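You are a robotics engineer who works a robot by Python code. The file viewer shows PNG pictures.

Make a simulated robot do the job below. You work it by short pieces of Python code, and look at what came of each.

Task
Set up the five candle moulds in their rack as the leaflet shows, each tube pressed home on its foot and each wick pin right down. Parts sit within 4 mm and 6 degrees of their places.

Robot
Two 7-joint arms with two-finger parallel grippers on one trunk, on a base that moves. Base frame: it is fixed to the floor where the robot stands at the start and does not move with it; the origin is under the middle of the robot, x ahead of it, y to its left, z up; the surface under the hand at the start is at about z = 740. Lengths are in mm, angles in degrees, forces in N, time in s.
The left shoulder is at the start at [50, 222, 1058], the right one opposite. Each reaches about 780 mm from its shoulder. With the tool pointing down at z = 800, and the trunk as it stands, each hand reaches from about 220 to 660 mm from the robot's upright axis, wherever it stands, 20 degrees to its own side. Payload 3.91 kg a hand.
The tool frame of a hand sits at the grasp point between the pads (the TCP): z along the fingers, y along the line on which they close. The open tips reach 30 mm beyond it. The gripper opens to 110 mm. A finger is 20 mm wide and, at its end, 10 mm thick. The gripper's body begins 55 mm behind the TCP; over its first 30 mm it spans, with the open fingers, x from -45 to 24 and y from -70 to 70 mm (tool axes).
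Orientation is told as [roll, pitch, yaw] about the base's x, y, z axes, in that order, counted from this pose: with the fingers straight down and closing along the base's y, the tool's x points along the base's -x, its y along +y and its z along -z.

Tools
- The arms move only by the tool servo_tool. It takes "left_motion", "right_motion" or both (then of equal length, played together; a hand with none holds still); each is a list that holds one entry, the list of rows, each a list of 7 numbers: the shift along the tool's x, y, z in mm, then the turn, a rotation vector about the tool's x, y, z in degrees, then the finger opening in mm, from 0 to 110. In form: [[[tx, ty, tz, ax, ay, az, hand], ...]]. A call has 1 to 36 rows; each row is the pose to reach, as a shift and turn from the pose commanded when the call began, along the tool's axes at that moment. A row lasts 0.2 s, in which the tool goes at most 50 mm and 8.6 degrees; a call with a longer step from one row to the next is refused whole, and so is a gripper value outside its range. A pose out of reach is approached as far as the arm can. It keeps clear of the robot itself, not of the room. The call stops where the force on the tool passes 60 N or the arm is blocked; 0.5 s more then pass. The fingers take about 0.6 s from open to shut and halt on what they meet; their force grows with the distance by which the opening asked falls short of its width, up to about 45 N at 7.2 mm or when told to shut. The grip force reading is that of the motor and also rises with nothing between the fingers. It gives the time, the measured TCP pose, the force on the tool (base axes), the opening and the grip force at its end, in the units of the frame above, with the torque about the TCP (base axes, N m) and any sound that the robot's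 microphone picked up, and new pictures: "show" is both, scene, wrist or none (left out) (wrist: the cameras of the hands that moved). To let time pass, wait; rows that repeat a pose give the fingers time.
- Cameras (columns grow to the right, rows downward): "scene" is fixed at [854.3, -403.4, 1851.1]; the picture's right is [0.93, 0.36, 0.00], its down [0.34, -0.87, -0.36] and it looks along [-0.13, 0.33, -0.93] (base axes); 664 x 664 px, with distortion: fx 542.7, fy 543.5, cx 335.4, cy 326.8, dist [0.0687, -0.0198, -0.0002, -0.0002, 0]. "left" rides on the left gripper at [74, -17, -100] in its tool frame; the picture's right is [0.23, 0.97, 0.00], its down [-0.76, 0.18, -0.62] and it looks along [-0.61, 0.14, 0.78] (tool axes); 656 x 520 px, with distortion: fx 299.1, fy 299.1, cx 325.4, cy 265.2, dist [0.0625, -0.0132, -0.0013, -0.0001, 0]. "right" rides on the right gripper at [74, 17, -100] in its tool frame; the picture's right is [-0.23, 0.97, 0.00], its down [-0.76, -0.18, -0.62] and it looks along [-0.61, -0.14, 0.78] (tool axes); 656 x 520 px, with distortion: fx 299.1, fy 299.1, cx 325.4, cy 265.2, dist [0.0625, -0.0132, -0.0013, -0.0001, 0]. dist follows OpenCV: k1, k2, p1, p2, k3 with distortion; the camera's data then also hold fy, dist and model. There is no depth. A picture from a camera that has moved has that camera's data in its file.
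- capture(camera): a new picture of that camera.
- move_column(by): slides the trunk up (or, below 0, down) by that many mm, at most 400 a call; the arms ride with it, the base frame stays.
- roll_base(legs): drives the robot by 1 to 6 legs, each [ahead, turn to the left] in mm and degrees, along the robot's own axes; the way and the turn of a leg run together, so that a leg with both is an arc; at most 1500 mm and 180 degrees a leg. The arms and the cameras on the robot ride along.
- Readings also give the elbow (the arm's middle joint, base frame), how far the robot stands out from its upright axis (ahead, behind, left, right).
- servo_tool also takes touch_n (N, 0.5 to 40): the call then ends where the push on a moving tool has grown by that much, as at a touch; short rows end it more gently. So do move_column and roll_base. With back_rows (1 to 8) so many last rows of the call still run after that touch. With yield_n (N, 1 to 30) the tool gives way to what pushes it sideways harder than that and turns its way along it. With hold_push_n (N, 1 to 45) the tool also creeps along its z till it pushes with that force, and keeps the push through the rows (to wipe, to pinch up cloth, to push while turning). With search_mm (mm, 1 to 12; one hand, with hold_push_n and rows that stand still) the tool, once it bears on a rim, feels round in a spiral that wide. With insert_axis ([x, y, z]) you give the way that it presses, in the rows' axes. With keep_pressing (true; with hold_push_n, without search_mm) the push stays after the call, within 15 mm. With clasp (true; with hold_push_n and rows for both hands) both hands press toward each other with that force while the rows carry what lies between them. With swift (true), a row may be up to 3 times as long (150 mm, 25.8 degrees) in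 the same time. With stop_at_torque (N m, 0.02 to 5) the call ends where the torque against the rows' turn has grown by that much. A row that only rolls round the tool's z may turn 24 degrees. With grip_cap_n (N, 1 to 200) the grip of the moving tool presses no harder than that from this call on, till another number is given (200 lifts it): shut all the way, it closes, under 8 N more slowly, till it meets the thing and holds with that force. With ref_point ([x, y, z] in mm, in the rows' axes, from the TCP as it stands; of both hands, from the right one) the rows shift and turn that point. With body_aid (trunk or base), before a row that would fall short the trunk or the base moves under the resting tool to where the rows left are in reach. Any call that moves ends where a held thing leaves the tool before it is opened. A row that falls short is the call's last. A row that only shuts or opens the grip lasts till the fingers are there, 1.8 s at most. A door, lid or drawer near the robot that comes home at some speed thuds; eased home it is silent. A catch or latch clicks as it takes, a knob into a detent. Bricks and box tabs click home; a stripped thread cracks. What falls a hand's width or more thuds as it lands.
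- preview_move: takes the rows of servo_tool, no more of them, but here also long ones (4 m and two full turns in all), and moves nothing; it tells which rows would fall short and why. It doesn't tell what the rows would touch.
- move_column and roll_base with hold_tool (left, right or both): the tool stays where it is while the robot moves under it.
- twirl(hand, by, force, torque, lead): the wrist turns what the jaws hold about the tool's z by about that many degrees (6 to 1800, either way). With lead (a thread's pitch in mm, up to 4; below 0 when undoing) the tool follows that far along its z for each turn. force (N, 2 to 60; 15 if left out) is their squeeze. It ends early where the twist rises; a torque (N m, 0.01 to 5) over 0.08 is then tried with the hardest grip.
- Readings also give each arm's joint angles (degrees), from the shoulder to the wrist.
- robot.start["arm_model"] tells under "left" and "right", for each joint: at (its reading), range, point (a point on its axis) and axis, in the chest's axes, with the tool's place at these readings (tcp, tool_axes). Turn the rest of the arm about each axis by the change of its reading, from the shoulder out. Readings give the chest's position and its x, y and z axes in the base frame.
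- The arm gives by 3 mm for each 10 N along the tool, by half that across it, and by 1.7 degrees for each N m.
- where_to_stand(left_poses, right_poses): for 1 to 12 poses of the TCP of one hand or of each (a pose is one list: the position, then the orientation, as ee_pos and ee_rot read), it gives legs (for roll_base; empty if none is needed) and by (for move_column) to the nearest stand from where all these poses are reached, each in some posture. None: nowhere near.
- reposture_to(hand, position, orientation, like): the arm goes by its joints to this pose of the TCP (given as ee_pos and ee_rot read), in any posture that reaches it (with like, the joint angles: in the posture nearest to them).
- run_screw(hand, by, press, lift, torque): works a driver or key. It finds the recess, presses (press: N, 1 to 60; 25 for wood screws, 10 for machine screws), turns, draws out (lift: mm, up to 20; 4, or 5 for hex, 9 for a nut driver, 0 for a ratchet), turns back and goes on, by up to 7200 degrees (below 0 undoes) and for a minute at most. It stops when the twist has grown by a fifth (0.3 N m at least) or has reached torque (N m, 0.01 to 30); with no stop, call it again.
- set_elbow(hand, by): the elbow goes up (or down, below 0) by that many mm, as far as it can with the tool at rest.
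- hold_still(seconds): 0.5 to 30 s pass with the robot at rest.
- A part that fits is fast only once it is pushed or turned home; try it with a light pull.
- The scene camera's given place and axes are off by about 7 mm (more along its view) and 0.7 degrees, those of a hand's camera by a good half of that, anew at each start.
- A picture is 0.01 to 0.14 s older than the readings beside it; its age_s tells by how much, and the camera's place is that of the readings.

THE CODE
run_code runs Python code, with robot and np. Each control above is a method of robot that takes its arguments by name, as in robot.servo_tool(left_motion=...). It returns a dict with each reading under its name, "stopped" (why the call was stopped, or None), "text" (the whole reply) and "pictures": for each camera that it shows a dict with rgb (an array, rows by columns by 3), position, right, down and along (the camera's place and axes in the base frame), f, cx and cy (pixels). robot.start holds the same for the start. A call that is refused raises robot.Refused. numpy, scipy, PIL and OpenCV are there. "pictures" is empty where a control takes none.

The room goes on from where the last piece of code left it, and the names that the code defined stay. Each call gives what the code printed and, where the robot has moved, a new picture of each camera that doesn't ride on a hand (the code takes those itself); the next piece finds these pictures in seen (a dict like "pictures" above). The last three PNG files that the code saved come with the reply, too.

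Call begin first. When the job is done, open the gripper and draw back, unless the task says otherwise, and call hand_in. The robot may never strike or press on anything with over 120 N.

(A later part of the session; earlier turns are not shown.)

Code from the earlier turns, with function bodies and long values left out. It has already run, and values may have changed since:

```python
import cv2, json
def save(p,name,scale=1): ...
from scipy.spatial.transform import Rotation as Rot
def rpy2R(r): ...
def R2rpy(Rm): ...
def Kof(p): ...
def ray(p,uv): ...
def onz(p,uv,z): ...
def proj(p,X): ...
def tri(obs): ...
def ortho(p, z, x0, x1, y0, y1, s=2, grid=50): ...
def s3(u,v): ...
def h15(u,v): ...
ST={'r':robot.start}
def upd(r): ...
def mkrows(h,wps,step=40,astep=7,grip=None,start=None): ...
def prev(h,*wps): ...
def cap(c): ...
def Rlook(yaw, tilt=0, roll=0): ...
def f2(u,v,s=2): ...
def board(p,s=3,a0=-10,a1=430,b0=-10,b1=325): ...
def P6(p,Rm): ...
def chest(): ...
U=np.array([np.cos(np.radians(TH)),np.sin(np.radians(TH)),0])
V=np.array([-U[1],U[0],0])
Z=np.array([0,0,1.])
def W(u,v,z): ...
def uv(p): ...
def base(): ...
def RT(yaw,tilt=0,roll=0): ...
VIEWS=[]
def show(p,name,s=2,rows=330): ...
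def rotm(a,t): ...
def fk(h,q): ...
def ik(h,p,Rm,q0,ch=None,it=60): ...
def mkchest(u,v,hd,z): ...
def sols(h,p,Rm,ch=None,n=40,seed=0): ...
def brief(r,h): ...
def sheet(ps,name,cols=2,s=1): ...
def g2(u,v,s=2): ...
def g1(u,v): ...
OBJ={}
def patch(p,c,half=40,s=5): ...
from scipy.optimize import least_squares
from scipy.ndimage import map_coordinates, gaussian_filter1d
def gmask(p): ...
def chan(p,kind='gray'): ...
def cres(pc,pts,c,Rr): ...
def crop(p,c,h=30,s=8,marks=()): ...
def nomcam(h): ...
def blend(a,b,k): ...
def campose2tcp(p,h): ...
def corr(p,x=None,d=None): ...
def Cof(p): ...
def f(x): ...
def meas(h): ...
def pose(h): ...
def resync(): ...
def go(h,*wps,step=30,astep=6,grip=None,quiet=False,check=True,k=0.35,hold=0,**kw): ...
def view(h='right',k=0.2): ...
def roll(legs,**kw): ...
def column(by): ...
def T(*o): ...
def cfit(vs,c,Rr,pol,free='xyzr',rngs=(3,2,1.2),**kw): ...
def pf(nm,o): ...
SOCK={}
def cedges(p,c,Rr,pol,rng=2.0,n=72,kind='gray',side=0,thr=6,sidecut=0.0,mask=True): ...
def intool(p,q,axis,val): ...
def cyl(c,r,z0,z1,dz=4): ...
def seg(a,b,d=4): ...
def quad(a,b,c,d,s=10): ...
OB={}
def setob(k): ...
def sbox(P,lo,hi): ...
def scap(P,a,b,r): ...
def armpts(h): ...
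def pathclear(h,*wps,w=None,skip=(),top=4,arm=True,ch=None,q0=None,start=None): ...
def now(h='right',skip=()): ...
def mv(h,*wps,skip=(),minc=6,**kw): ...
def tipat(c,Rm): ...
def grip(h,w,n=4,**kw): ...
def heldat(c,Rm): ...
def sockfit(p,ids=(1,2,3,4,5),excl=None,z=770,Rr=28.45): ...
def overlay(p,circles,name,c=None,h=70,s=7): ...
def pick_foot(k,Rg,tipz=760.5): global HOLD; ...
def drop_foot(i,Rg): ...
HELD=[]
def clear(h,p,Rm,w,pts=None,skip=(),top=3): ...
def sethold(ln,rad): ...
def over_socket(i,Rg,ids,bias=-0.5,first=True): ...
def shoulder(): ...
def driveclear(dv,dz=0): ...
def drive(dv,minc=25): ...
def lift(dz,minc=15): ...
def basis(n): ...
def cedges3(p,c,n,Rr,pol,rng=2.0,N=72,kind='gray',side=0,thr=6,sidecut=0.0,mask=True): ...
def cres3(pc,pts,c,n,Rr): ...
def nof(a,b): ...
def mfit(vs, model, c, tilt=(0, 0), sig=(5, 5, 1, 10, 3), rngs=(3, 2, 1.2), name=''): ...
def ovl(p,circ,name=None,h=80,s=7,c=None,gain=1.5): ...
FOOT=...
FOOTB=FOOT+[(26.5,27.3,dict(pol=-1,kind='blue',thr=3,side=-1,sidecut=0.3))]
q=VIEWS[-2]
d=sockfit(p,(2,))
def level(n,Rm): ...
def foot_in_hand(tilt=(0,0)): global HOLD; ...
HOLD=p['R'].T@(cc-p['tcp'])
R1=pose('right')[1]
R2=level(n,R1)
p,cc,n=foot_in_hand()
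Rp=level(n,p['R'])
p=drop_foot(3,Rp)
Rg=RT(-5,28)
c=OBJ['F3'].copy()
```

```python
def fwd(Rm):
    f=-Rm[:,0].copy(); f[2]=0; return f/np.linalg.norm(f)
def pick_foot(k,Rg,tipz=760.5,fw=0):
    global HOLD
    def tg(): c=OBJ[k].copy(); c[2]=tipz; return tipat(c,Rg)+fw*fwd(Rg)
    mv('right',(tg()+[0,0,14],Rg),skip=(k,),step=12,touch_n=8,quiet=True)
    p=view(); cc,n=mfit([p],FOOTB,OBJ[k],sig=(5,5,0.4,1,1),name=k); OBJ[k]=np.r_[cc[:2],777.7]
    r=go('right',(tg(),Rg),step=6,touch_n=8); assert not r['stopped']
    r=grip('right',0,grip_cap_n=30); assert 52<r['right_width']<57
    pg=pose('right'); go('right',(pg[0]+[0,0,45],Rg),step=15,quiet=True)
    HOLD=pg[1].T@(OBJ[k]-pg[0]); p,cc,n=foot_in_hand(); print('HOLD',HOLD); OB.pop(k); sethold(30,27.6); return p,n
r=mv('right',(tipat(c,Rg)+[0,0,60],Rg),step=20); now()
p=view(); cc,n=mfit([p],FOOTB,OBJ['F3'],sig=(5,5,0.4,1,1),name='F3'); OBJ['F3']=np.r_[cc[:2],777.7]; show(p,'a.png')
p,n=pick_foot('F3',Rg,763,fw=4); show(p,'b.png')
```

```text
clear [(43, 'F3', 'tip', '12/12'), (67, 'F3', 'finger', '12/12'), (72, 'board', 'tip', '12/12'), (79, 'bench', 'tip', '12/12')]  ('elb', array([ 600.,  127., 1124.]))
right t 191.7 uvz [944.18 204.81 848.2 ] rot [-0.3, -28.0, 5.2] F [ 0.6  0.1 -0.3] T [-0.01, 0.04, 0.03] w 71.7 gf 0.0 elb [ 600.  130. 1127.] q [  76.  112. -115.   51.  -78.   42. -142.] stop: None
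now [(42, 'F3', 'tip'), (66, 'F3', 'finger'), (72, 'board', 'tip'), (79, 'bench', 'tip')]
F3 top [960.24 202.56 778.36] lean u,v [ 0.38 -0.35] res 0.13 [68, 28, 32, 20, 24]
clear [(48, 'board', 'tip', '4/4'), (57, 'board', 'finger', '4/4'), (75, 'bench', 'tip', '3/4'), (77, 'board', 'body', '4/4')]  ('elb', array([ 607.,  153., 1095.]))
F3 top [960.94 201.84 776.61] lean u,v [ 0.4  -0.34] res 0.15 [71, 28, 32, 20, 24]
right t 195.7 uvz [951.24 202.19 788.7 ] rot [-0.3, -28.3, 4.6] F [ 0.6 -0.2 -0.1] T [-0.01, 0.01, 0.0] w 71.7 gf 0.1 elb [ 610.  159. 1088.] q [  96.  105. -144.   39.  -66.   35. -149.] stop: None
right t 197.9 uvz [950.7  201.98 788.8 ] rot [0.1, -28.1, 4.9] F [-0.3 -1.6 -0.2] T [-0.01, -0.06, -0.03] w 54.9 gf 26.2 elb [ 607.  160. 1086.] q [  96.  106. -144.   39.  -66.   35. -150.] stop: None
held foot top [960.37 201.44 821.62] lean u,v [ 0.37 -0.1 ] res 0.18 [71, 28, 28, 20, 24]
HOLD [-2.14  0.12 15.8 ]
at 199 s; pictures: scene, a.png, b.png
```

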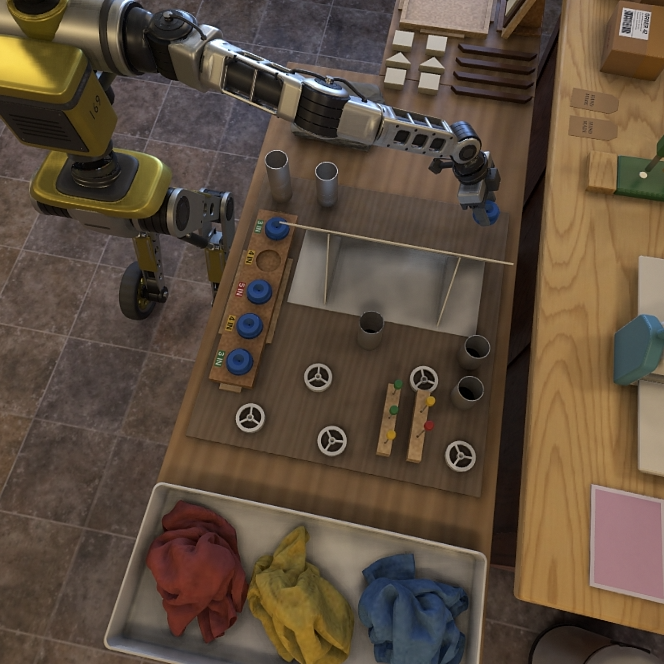

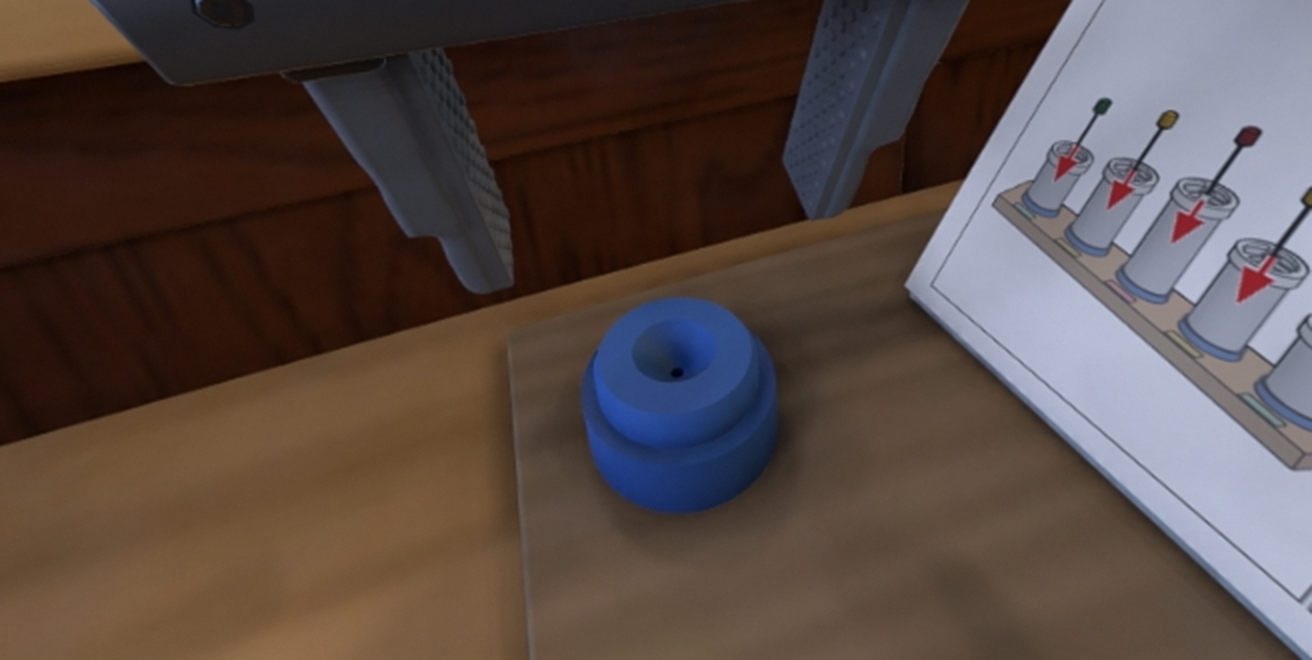

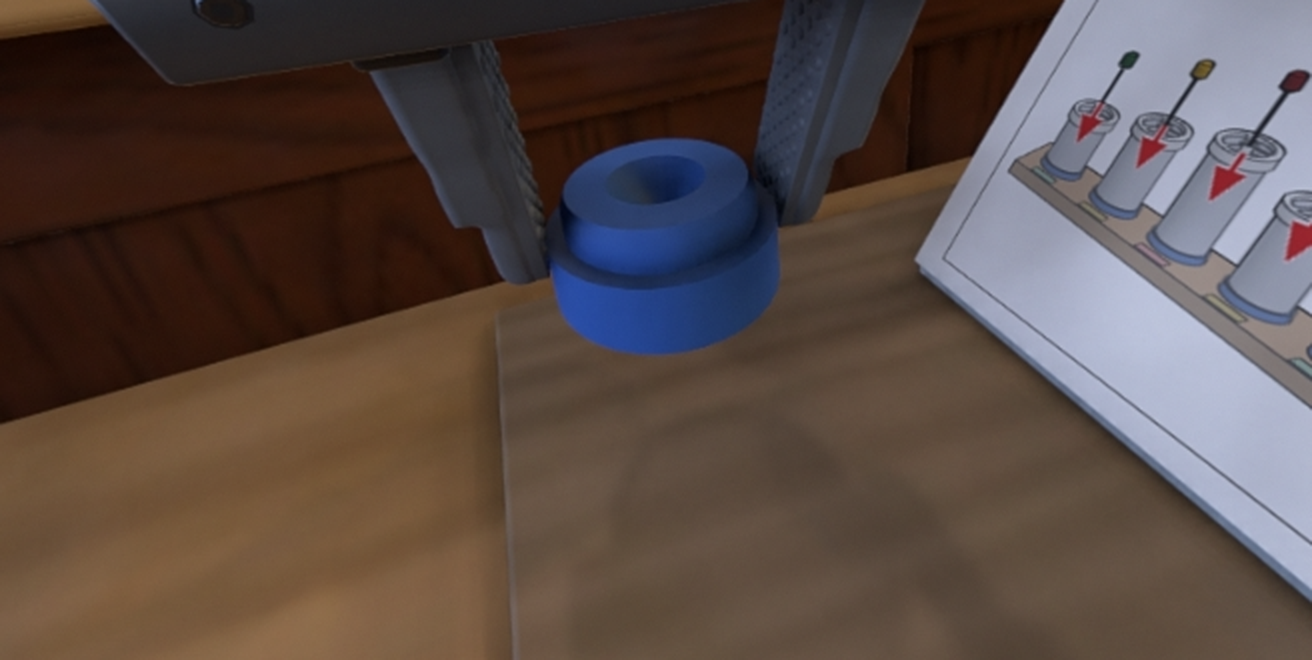

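```python
Rp=RT(0,28)
r=mv('right',(W(900,215,880),Rg),(W(780,260,885),Rg),step=25)
r=lift(110)
r=mv('right',(W(620,400,1000),Rp),(W(480,480,1000),Rp))
r=drive(-450)
r=mv('right',(heldat(SOCK[2]+[0,0,150],Rp),Rp),(heldat(SOCK[2]+[0,0,75],Rp),Rp),step=20); now()
p,cc,n=foot_in_hand(); show(p,'a.png')
SOCKM=[(0,28.45,dict(pol=1,thr=2))]
mfit([p],SOCKM,SOCK[2],sig=(5,5,3,.1,.1),name='socket2'); sockfit(p,(2,))
for i in (1,3): mfit([p],FOOT,SOCK[i]+[0,0,21],sig=(5,5,3,.5,.5),name='foot %d'%i)
```

```text
clear [(72, 'bench', 'held', '1/14'), (77, 'board', 'tip', '1/14'), (79, 'board', 'held', '1/14'), (84, 'bench', 'tip', '1/14')]  ('elb', array([ 557.,   69., 1213.]))
right t 201.3 uvz [779.94 260.38 886.8 ] rot [-0.1, -27.9, 4.6] F [-0.5  0.9 -1.1] T [0.04, 0.01, 0.03] w 54.9 gf 25.8 elb [ 554.   71. 1212.] q [  57.  132.  -96.  106. -110.   49.  -93.] stop: None
drive clear 89 ('shirt', 'held')
chest [  95.11  164.75 1225.1 ] [-470.0, 13.0] None
shoulder [ 315.84  220.11 1225.07]
clear [(158, 'TB', 'held', '8/26'), (164, 'TB', 'tip', '9/26'), (164, 'shirt', 'held', '5/26'), (173, 'TB', 'finger', '8/26')]  ('elb', array([ 605.,  289., 1197.]))
right t 206.4 uvz [ 478.06  480.1  1001.5 ] rot [-0.1, -28.1, 9.6] F [-0.   0.9 -0.9] T [0.01, 0.04, 0.0] w 54.9 gf 26.0 elb [ 604.  289. 1199.] q [  60.   80.  -72.  131. -119.  107.  -40.] stop: None
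drive clear 43 ('board', 'held')
base u,v,head [ 104.2 -274.7   91.4] chest [ 106.82 -270.91 1228.9 ] stopped in leg 1: the robot was blocked (the scanner: something stands in the base's way); the commanded pose is now the measured one [373.0, 293.0, 555.0, 577.0]
   > stops so far: 2
   > stopped in leg 1: the robot was blocked (the scanner: something stands in the base's way); the commanded pose is now the measured one
shoulder [ 327.29 -214.58 1228.9 ]
clear [(33, 'board', 'held', '5/11'), (39, 'Fs1', 'held', '11/11'), (39, 'Fs3', 'held', '11/11'), (42, 'Fs1', 'tip', '11/11')]  ('elb', array([ 610., -144., 1164.]))
right t 215.8 uvz [490.45   0.51 857.7 ] rot [0.4, -27.9, 9.7] F [ 0.4 -0.8 -1.8] T [0.02, 0.02, 0.0] w 54.9 gf 26.6 elb [ 611. -143. 1163.] q [  41.   76.  -85.  126. -141.   88.  -28.] stop: None
now [(39, 'Fs1', 'held'), (39, 'Fs3', 'held'), (42, 'Fs3', 'tip'), (42, 'Fs1', 'tip')]
held foot top [499.92   0.28 844.7 ] lean u,v [ 0.62 -0.17] res 0.14 [68, 28, 27, 19, 24]
socket2 top [501.69   0.85 770.63] lean u,v [0. 0.] res 0.01 [59]
socket shift [2.55 0.69] res 0.21 [(2, 55)]
foot 1 top [500.11  81.27 792.33] lean u,v [ 0.23 -0.01] res 0.15 [70, 27, 31, 20]
foot 3 top [501.62 -79.86 791.74] lean u,v [ 0.03 -0.07] res 0.1 [67, 26, 32, 20]
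at 216 s; pictures: scene, a.png
```

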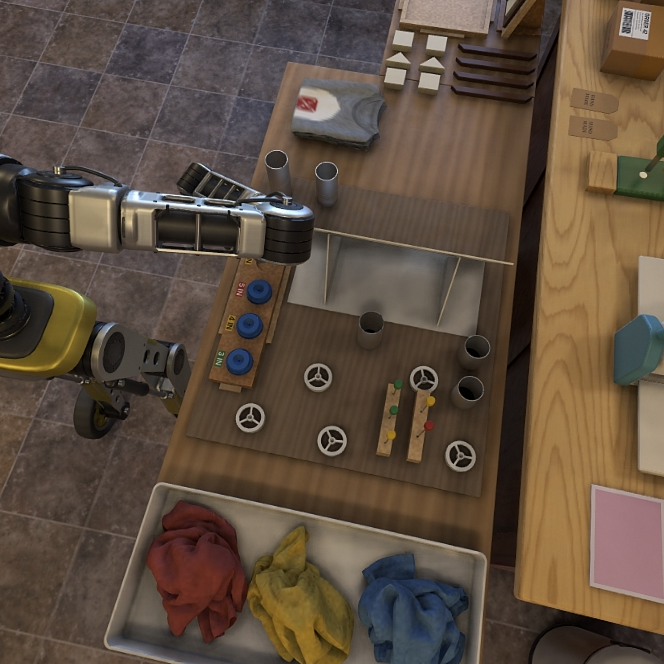

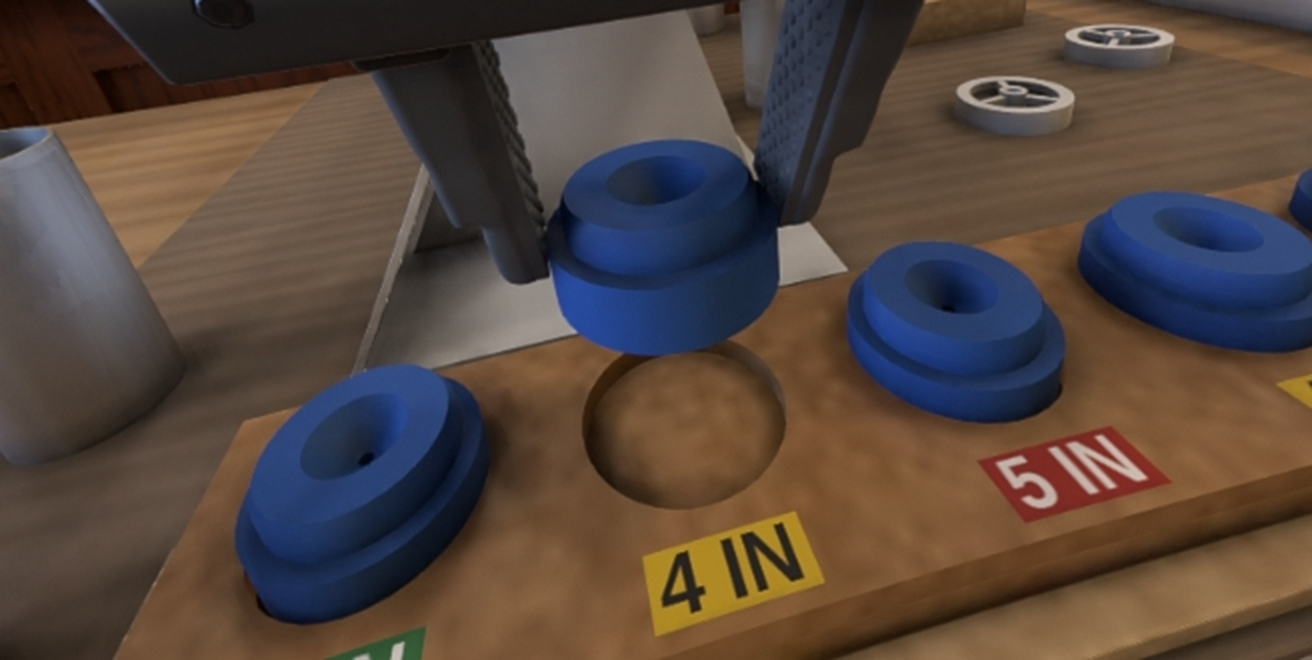

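```python
def tgt2(p):
    a=[mfit([p],FOOT,SOCK[i]+[0,0,21.5]+U,sig=(5,5,3,.5,.5),name='foot %d'%i)[0] for i in (1,3)]
    t=(a[0]+a[1])/2+0.8*U+0.15*V-21.4*Z
    s=mfit([p],SOCKM,t,sig=(5,5,.1,.1,.1),name='socket arc')[0]; print('   from feet',uv(t))
    return (t+s)/2
t=W(501.7,0.85,770.6)
r=mv('right',(heldat(t+[0,0,30+6]-0.6*U,Rp),Rp),step=12,skip=('rack',))
for it in range(3):
    p=view(); t=tgt2(p); ft=p['tcp']+p['R']@HOLD; e=t-0.6*U-ft; print('err',uv(e))
    if np.linalg.norm(e[:2])<0.6 or it==2: break
    go('right',(p['tcp']+np.r_[e[:2]*0.8,0],p['R']),quiet=True)
show(p,'a.png')
```

```text
clear [(18, 'Fs1', 'tip', '3/3'), (19, 'Fs3', 'tip', '3/3'), (26, 'Fs1', 'held', '3/3'), (27, 'Fs3', 'held', '3/3')]  ('elb', array([ 603., -137., 1144.]))
right t 217.1 uvz [492.06  -0.16 818.2 ] rot [0.1, -27.9, 9.5] F [ 1.  -0.3 -0.7] T [0.0, -0.03, 0.01] w 54.9 gf 26.4 elb [ 602. -138. 1142.] q [  38.   72.  -86.  119. -144.   84.  -26.] stop: None
foot 1 top [499.91  81.2  791.36] lean u,v [ 0.17 -0.19] res 0.16 [71, 27, 30, 20]
foot 3 top [501.51 -79.74 790.97] lean u,v [ 0.25 -0.21] res 0.2 [67, 25, 30, 20]
socket arc top [502.     0.65 769.77] lean u,v [-0.   -0.01] res 0.05 [39]
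   from feet [501.51   0.88 769.77]
err [ -0.2    0.48 -36.07]
at 217 s; pictures: scene, a.png
```

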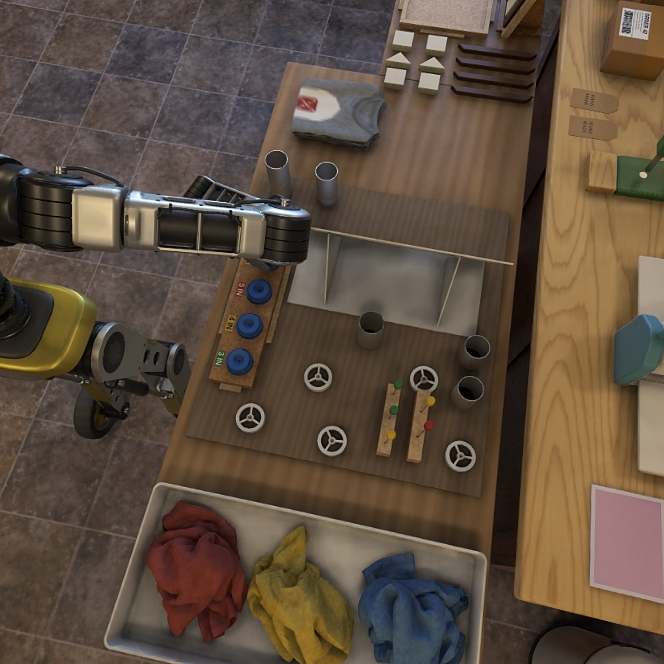

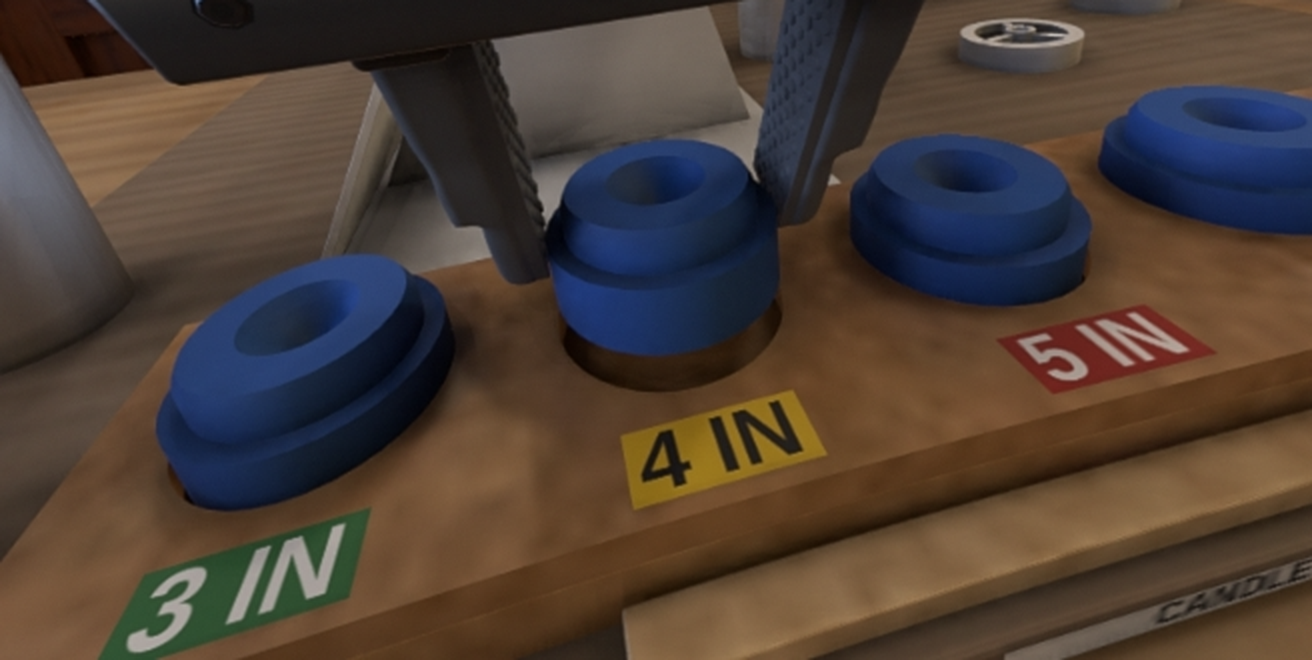

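```python
p=drop_foot(2,Rp); show(p,'a.png')
for i in (1,2,3,4): mfit([p],FOOT,SOCK[i]+[0,0,21.5]+U,sig=(5,5,3,5,5),name='foot %d'%i)
```

```text
right t 219.7 uvz [491.67   0.51 802.9 ] rot [0.1, -27.9, 9.5] F [-1.1  0.8  0.6] T [0.04, 0.01, 0.0] w 54.9 gf 26.3 elb [ 597. -132. 1134.] q [  37.   70.  -87.  116. -145.   83.  -26.] stop: stopped in row 10 (right hand): the force on the tool changed by as much as was asked; the commanded pose now lies on the row's line, as far along as the tool got
foot top z 789.6
right t 220.6 uvz [493.82   0.05 804.3 ] rot [0.0, -27.9, 9.5] F [ 0.3  0.2 -0.2] T [-0.01, -0.02, -0.05] w 71.8 gf 0.2 elb [ 602. -129. 1134.] q [  37.   70.  -87.  116. -145.   83.  -26.] stop: None
foot [502.31   0.52 790.  ] R 11.7 res 0.12 [53]
socket [499.59   0.13 770.  ]
foot 1 top [500.08  81.21 791.71] lean u,v [0.32 0.03] res 0.14 [71, 27, 29, 19]
foot 2 top [500.78   0.5  791.52] lean u,v [ 0.5  -0.09] res 0.14 [72, 28, 31, 20]
foot 3 top [501.92 -79.56 791.05] lean u,v [ 0.03 -0.15] res 0.15 [68, 27, 33, 20]
foot 4 top [ 502.08 -160.05  791.37] lean u,v [ 0.19 -0.35] res 0.19 [68, 24, 28, 20]
at 222 s; pictures: scene, a.png
```

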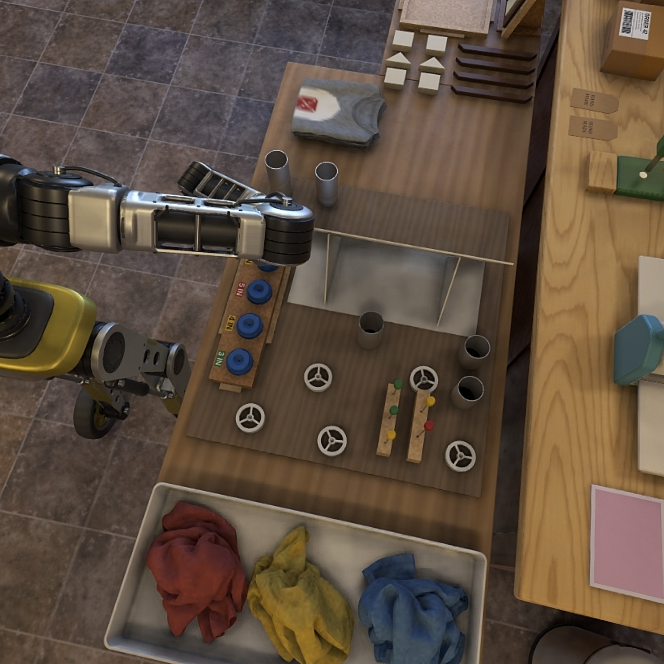

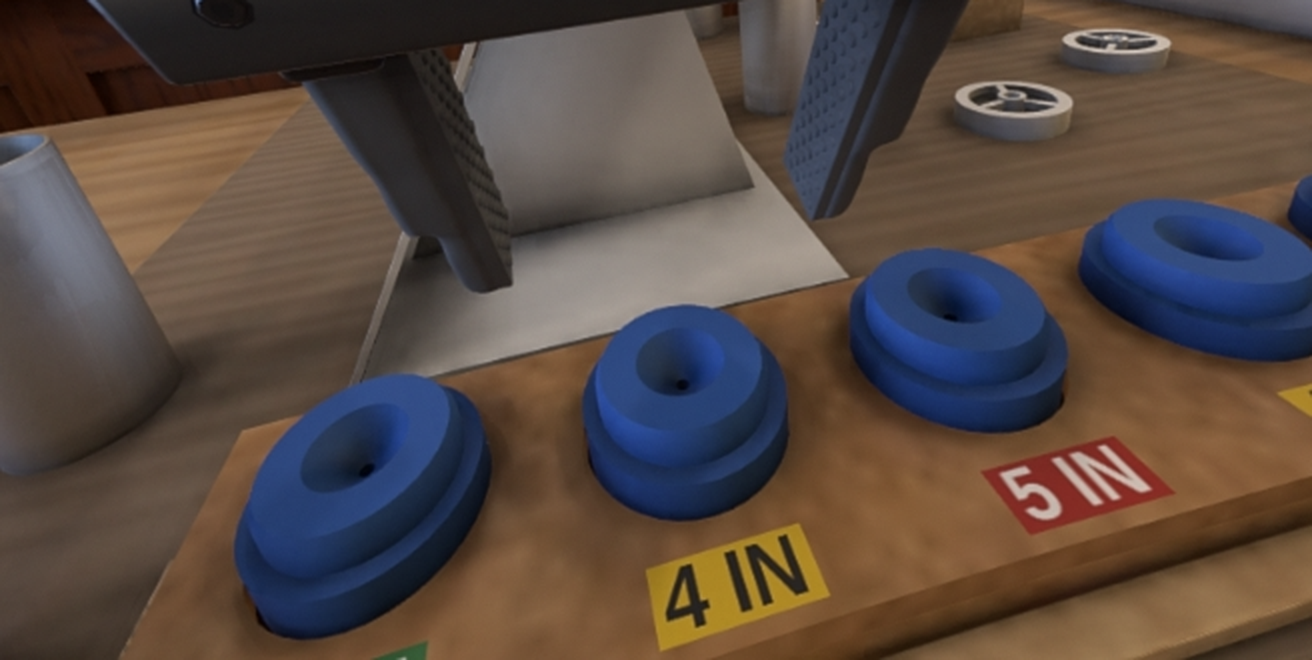

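```python
HELD.clear()
FOOT=[(dp*1.013,Rr*1.013,kw) for dp,Rr,kw in FOOT]; FOOTB=[(dp*1.013,Rr*1.013,kw) for dp,Rr,kw in FOOTB]
for i in (1,2,3,4): mfit([p],FOOT,SOCK[i]+[0,0,20]+U,sig=(5,5,3,1,1),name='foot %d'%i)
def tube_tcp(top,Rm,sink=5):
    # the tube's axis crosses the pads' centre line 12 mm beyond the TCP; the TCP is `sink` below the top
    c=np.array(top)-Z*(sink+12*-Rm[2,2]); return c-12*Rm[:,2]
Rg=RT(0,15)
r=mv('right',(W(480,10,940),RT(0,22)),(W(500,150,970),Rg),(tube_tcp(OBJ['TB'],Rg)+[0,0,115],Rg),grip=70)
r=mv('right',(tube_tcp(OBJ['TB'],Rg)+[0,0,55],Rg))
p=view(); show(p,'a.png')
TUBE=[(0,24.4,dict(pol=2,thr=5))]
mfit([p],TUBE,OBJ['TB'],sig=(5,5,3,1,1),name='TB')
pathclear('right',(tube_tcp(OBJ['TB'],Rg),Rg),skip=('TB',))
```

```text
foot 1 top [501.64  82.05 790.16] lean u,v [0.3  0.04] res 0.14 [71, 27, 29, 19]
foot 2 top [502.43   0.29 789.88] lean u,v [ 0.42 -0.07] res 0.15 [72, 28, 31, 20]
foot 3 top [503.5  -80.81 789.48] lean u,v [ 0.02 -0.14] res 0.14 [68, 27, 33, 20]
foot 4 top [ 503.7  -162.39  789.77] lean u,v [ 0.17 -0.32] res 0.21 [68, 24, 29, 20]
clear [(48, 'board', 'tip', '1/24'), (52, 'Fs1', 'tip', '1/24'), (52, 'Fs2', 'tip', '1/24'), (53, 'Fs3', 'tip', '1/24')]  ('elb', array([ 586.,  -78., 1171.]))
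right t 224.5 uvz [589.06 206.35 958.5 ] rot [-0.3, -15.0, 9.6] F [ 1.3  0.7 -0.3] T [-0.02, 0.0, -0.01] w 69.7 gf 0.0 elb [ 585.  -76. 1169.] q [  63.   65.  -68.   78. -115.   89.  -76.] stop: None
clear [(21, 'TB', 'tip', '4/4'), (46, 'TB', 'finger', '4/4'), (64, 'board', 'elbow', '4/4'), (76, 'TA', 'finger', '4/4')]  ('elb', array([ 578.,  -72., 1152.]))
right t 225.4 uvz [587.71 205.57 899.3 ] rot [-0.3, -15.1, 9.5] F [-0.2 -0.5 -0.2] T [-0.03, -0.04, 0.02] w 69.7 gf 0.0 elb [ 581.  -72. 1150.] q [  57.   62.  -70.   74. -117.   81.  -75.] stop: None
TB top [593.17 206.37 848.93] lean u,v [ 0.37 -0.01] res 0.01 [72]
clear [(28, 'TA', 'cam', '4/4'), (41, 'board', 'elbow', '4/4'), (46, 'TA', 'body', '4/4'), (53, 'board', 'fore', '4/4')]  ('elb', array([ 564.,  -63., 1130.]))
at 225 s; pictures: scene, a.png
```

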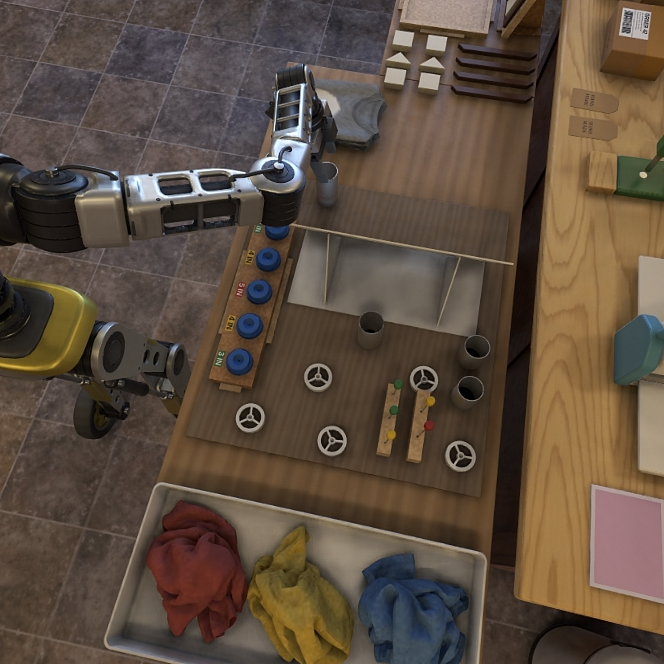

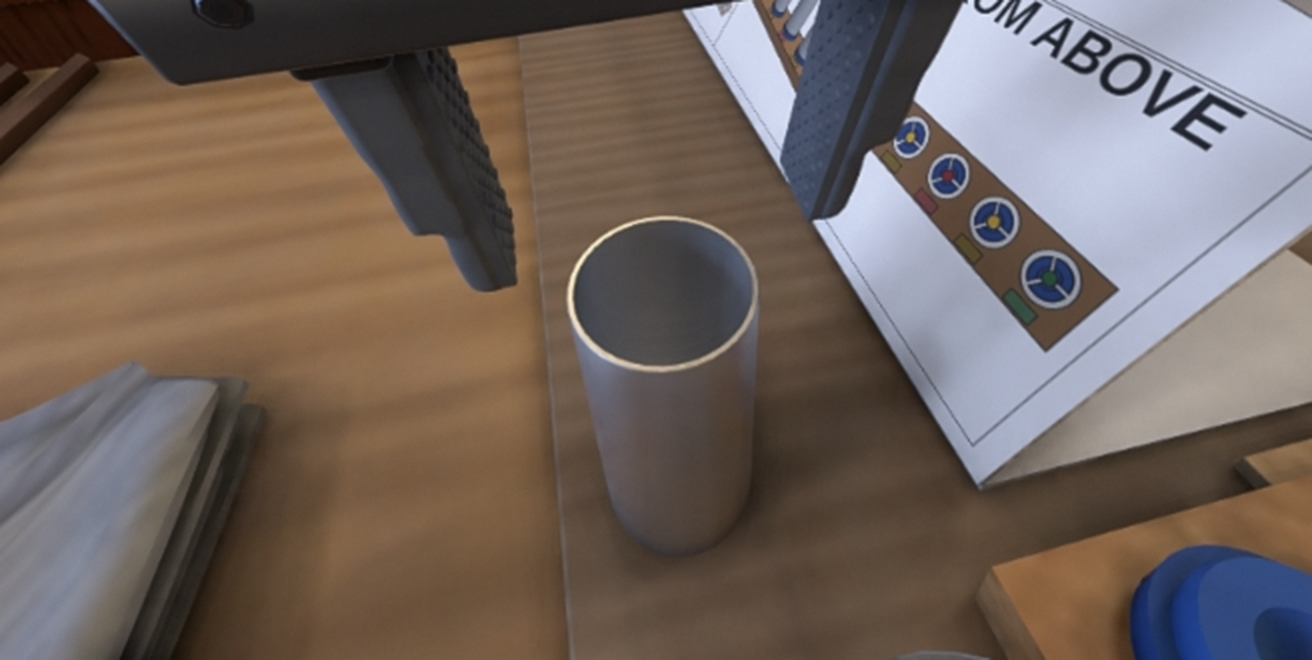

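```python
TLEN={'TA':127.,'TB':101.6,'TC':101.6,'TD':76.2,'TE':76.2}
def tube_in_hand(ln,bottom=True,tilt=(0,0)):
    global HOLD
    p=view(); m=TUBE+([(ln,25.1,dict(pol=0,kind='blue',thr=2,side=-1,sidecut=0.3))] if bottom else [])
    cc,n=mfit([p],m,p['tcp']+p['R']@HOLD,tilt=tilt,sig=(5,5,2,3,2),name='held tube'); HOLD=p['R'].T@(cc-p['tcp']); return p,cc,n
def pick_tube(k,Rg,sink=5,up=60):
    global HOLD
    zt=748+TLEN[k]-0.4
    mv('right',(tube_tcp(OBJ[k],Rg,sink)+[0,0,20],Rg),skip=(k,),step=12,touch_n=6,quiet=True); now(skip=(k,))
    p=view(); cc,n=mfit([p],TUBE,OBJ[k],sig=(5,5,1,1,1),name=k); OBJ[k]=cc
    r=go('right',(tube_tcp(OBJ[k],Rg,sink),Rg),step=6,touch_n=6); assert not r['stopped']; now(skip=(k,))
    r=grip('right',0,grip_cap_n=15,n=2); assert 46<r['right_width']<52
    r=grip('right',0,grip_cap_n=200,n=2)
    pg=pose('right'); HOLD=pg[1].T@(OBJ[k]-pg[0]); OB.pop(k); sethold(TLEN[k],25.4)
    mv('right',(pg[0]+[0,0,up],Rg),step=15,quiet=True)
    p,cc,n=tube_in_hand(TLEN[k],bottom=False); print('HOLD',HOLD); return p,cc,n
OBJ['TB']=W(593.2,206.4,849)
p,cc,n=pick_tube('TB',Rg); show(p,'a.png')
ovl(p,[(cc,n,24.4,(255,0,0)),(cc-101.6*n,n,25.1,(255,0,0)),(cc-101.6*Z,Z,25.1,(0,255,0))],'b.png',h=130,s=4,c=proj(corr(p),cc-40*Z)[0]);
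```

```text
clear [(47, 'TA', 'cam', '3/3'), (50, 'board', 'elbow', '3/3'), (57, 'TA', 'body', '3/3'), (62, 'board', 'fore', '3/3')]  ('elb', array([ 570.,  -67., 1138.]))
now [(47, 'TA', 'cam'), (49, 'board', 'elbow'), (56, 'TA', 'body'), (62, 'board', 'fore')]
TB top [593.51 206.45 849.37] lean u,v [ 0.23 -0.01] res 0.04 [70]
right t 228.4 uvz [590.51 206.51 842.9 ] rot [0.2, -15.1, 9.5] F [-0.3 -1.  -0.5] T [0.01, -0.01, -0.02] w 69.7 gf 0.1 elb [ 565.  -65. 1127.] q [  53.   58.  -71.   66. -118.   73.  -76.] stop: None
now [(27, 'TA', 'cam'), (41, 'board', 'elbow'), (47, 'TA', 'body'), (53, 'board', 'fore')]
right t 230.4 uvz [590.51 206.51 842.8 ] rot [0.2, -15.1, 9.5] F [-0.3  0.4 -0.2] T [0.01, 0.01, -0.01] w 50.7 gf 13.4 elb [ 565.  -65. 1127.] q [  53.   58.  -71.   66. -118.   73.  -76.] stop: None
right t 230.9 uvz [590.51 206.51 842.8 ] rot [0.2, -15.1, 9.5] F [-0.4 -0.2 -0.5] T [0.01, -0.01, 0.0] w 50.4 gf 44.1 elb [ 565.  -65. 1127.] q [  53.   58.  -71.   66. -118.   73.  -76.] stop: None
clear [(42, 'TA', 'cam', '1/4'), (47, 'board', 'elbow', '1/4'), (54, 'TA', 'body', '1/4'), (59, 'board', 'fore', '1/4')]  ('elb', array([ 578.,  -72., 1153.]))
held tube top [593.19 206.46 909.  ] lean u,v [0.46 0.56] res 0.13 [38]
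HOLD [-4.1   0.14 -4.48]
at 232 s; pictures: scene, a.png, b.png
```

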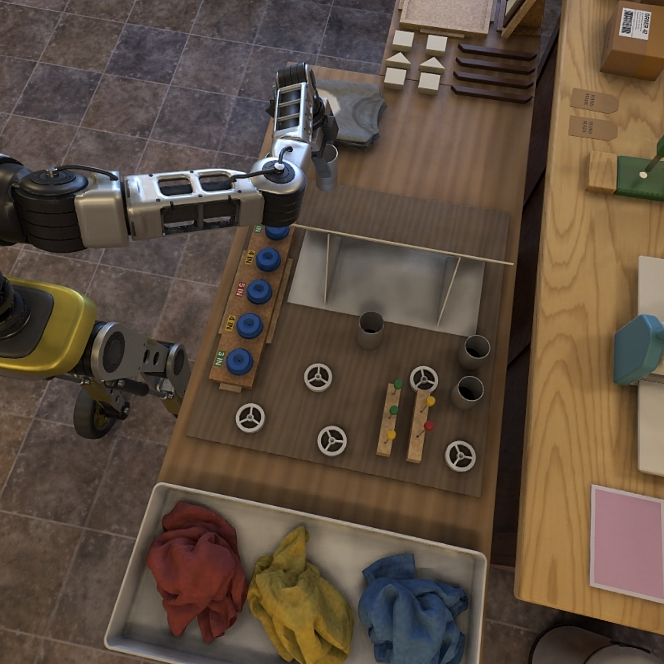

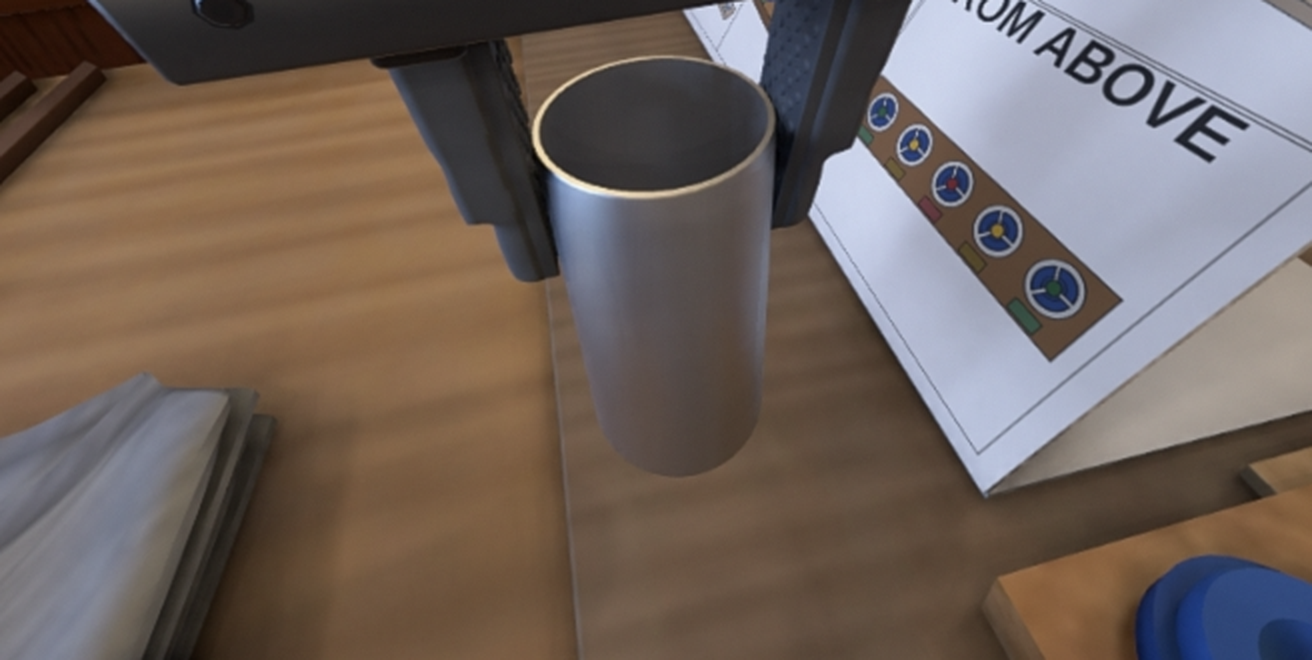

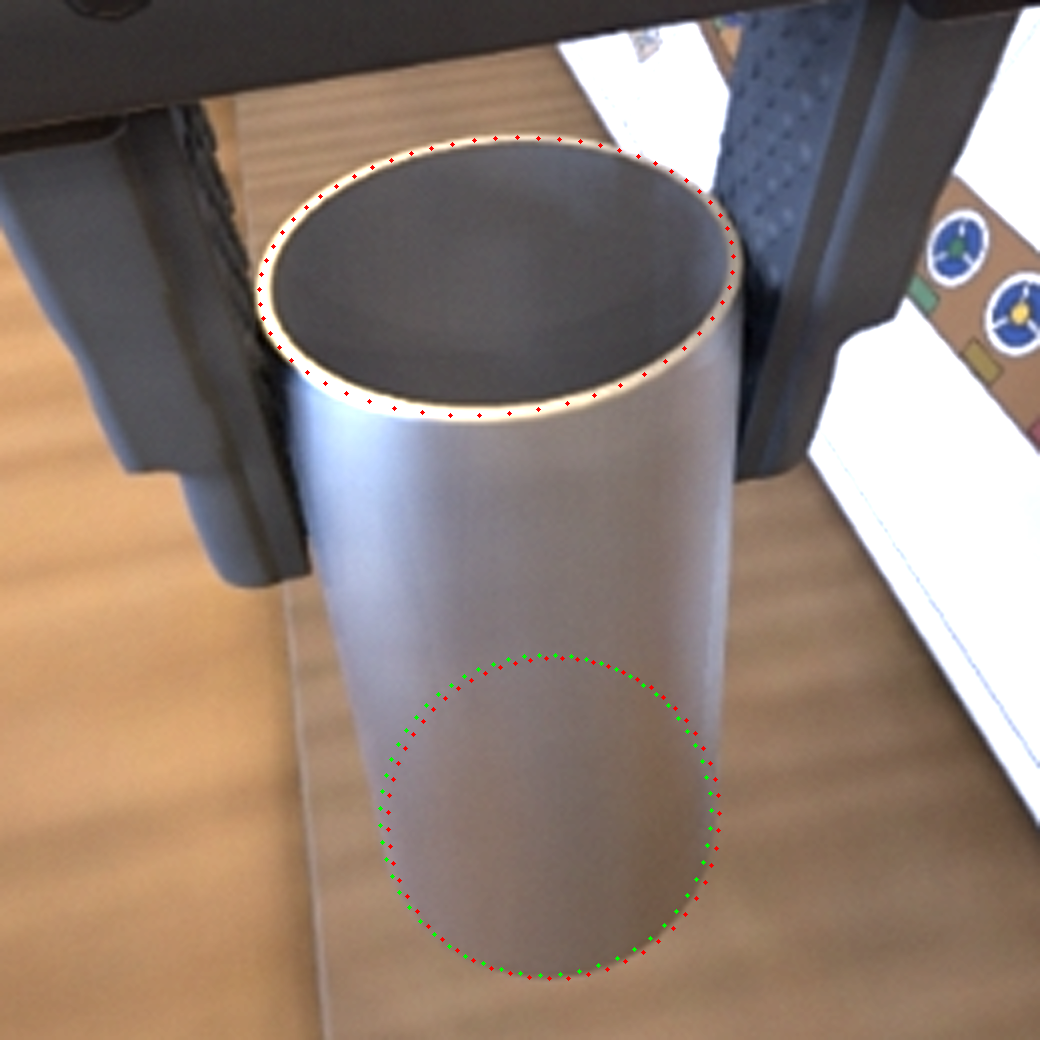

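```python
_gmask=gmask
MASKHELD=[False]
def gmask(p):
    m=_gmask(p)
    if MASKHELD[0]:
        for a,ax,ln,rad in HELD:
            e1,e2,_=basis(ax); th=np.linspace(0,2*np.pi,24); ring=(rad+0.8)*(np.cos(th)[:,None]*e1+np.sin(th)[:,None]*e2)
            P=np.r_[a+ring,a+ax*(ln+0.5)+ring]; q=proj(corr(p),p['tcp']+P@p['R'].T); cv2.fillConvexPoly(m,cv2.convexHull(np.round(q).astype(np.int32)),0)
    return m
def behind(f,*a,**k):
    MASKHELD[0]=True
    try: return f(*a,**k)
    finally: MASKHELD[0]=False
FP={1:W(500.6,82.1,790),2:W(501.4,0.3,790),3:W(502.5,-80.8,790),4:W(502.6,-162.5,790),5:W(503.2,-244.4,790)}
ln=101.6; Rp=RT(0,15); sethold(ln,25.4)
r=mv('right',(heldat(W(580,190,850+ln),Rp),Rp),(heldat(W(535,120,850+ln),Rp),Rp),(heldat(W(495,70,850+ln),Rp),Rp),(heldat(FP[2]+[0,0,60+ln],Rp),Rp),step=20)
p,cc,n=tube_in_hand(ln); show(p,'a.png'); now()
for i in (1,2,3): behind(mfit,[p],FOOT,FP[i],sig=(5,5,2,.3,.3),name='foot %d'%i)
```

```text
clear [(33, 'board', 'held', '12/20'), (36, 'TA', 'held', '8/20'), (36, 'board', 'bump', '20/20'), (45, 'board', 'tip', '20/20')]  ('elb', array([ 626., -202., 1235.]))
right t 235.8 uvz [499.13  -0.34 945.6 ] rot [0.0, -15.3, 9.7] F [ 0.1 -0.  -0.8] T [0.01, -0.02, 0.03] w 50.4 gf 44.0 elb [ 625. -202. 1233.] q [  46.   94.  -72.  134. -117.   81.  -42.] stop: None
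held tube top [501.43   0.17 951.42] lean u,v [0.24 0.35] res 0.16 [37, 24]
now [(33, 'board', 'held'), (36, 'board', 'bump'), (45, 'board', 'tip'), (49, 'board', 'body')]
foot 1 top [500.4   81.9  790.37] lean u,v [ 0.04 -0.  ] res 0.16 [66, 28, 32, 12]
foot 2 top [500.81   0.44 790.73] lean u,v [ 0.07 -0.02] res 0.17 [37, 31, 19]
foot 3 top [501.93 -80.5  789.24] lean u,v [ 0.06 -0.06] res 0.19 [69, 27, 32, 20]
at 236 s; pictures: scene, a.png
```

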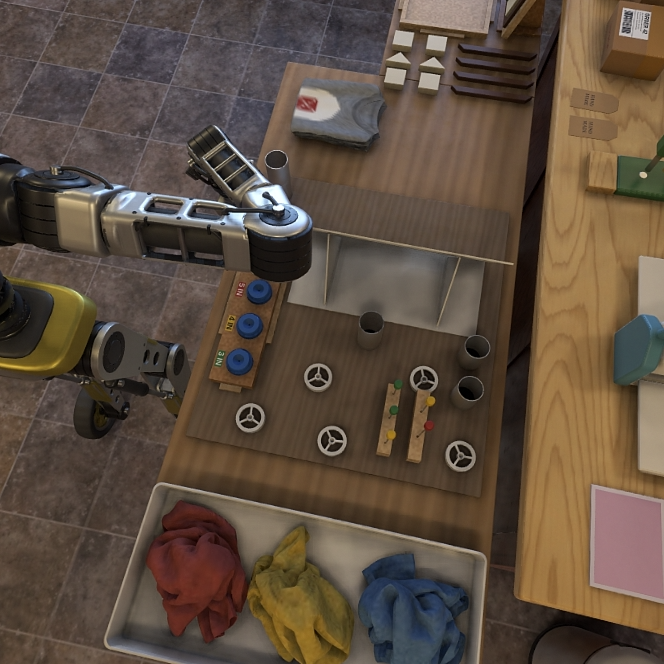

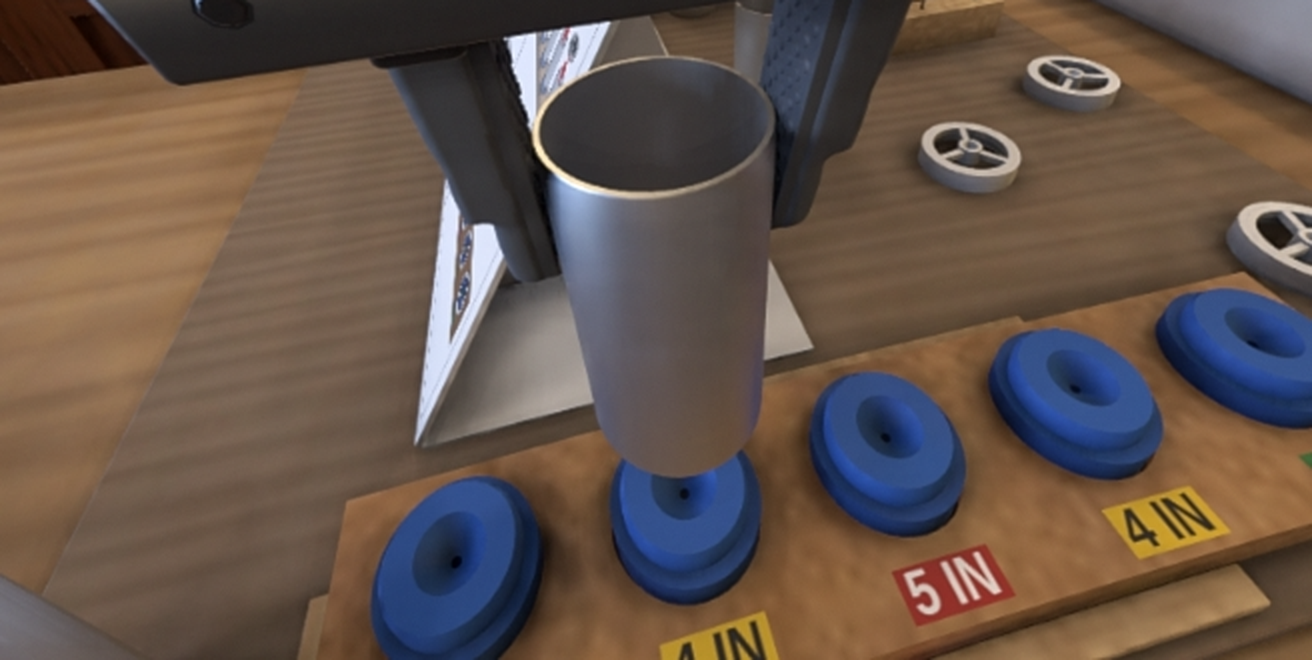

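```python
def over_foot(i,ln,Rp,gap=8,ref=()):
    mv('right',(heldat(FP[i]+[0,0,gap+ln],Rp),Rp),step=15,skip=('Fs%d'%i,),quiet=True)
    for it in range(3):
        p,cc,n=tube_in_hand(ln); b=cc-ln*n
        f=behind(mfit,[p],FOOT,FP[i],sig=(5,5,0.2,.1,.1),name='foot')[0]
        for j in ref: 
            g=behind(mfit,[p],FOOT,FP[j],sig=(5,5,0.2,.1,.1),name='ref')[0]; print('    via ref',uv(g-FP[j]+FP[i]))
        e=f-b; print('err',uv(e))
        if np.linalg.norm(e[:2])<0.7 or it==2: break
        go('right',(p['tcp']+np.r_[e[:2]*0.8,0],p['R']),quiet=True)
    return p
def zbot(ln): p,Rm=pose('right'); return (p+Rm@HOLD)[2]-ln
p=over_foot(2,ln,Rp,ref=(1,3)); show(p,'a.png')
p0,R1=pose('right')
r=go('right',(p0+[0,0,778-zbot(ln)],R1),step=2,touch_n=6); print('bottom z',zbot(ln))
p=view(); show(p,'b.png')
```

```text
clear [(28, 'rack', 'held', '4/4'), (31, 'board', 'bump', '4/4'), (33, 'Fs1', 'held', '4/4'), (33, 'Fs3', 'held', '4/4')]  ('elb', array([ 624., -185., 1214.]))
held tube top [501.51   0.09 899.54] lean u,v [0.29 0.38] res 0.13 [35, 24]
foot top [498.57   3.21 789.99] lean u,v [-0.01  0.  ] res 0.45 [13, 18]
ref top [500.35  81.69 790.02] lean u,v [ 0.01 -0.01] res 0.16 [72, 28, 30, 20]
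    via ref [501.15  -0.11 790.02]
ref top [501.71 -81.03 789.19] lean u,v [ 0.02 -0.01] res 0.14 [72, 27, 33, 20]
    via ref [500.61   0.07 789.19]
err [-2.42  3.8  -7.96]
held tube top [500.18   3.16 899.26] lean u,v [0.2  0.41] res 0.11 [36, 24]
foot top [499.34   2.77 790.  ] lean u,v [-0.  0.] res 0.64 [19]
ref top [500.54  81.84 790.05] lean u,v [ 0.01 -0.  ] res 0.17 [72, 28, 29, 20]
    via ref [501.34   0.04 790.05]
ref top [501.6  -80.52 789.91] lean u,v [ 0.03 -0.02] res 0.16 [72, 27, 33, 20]
    via ref [500.5    0.58 789.91]
err [-0.48  0.34 -7.67]
right t 239.6 uvz [495.87   2.54 886.4 ] rot [-0.1, -15.3, 9.7] F [-0.9  0.2  1.5] T [-0.02, 0.0, -0.01] w 50.4 gf 43.6 elb [ 623. -179. 1206.] q [  40.   87.  -77.  127. -126.   75.  -38.] stop: stopped in row 8 (right hand): the force on the tool changed by as much as was asked; the commanded pose now lies on the row's line, as far along as the tool got
bottom z 790.0686997572473
at 240 s; pictures: scene, a.png, b.png
```

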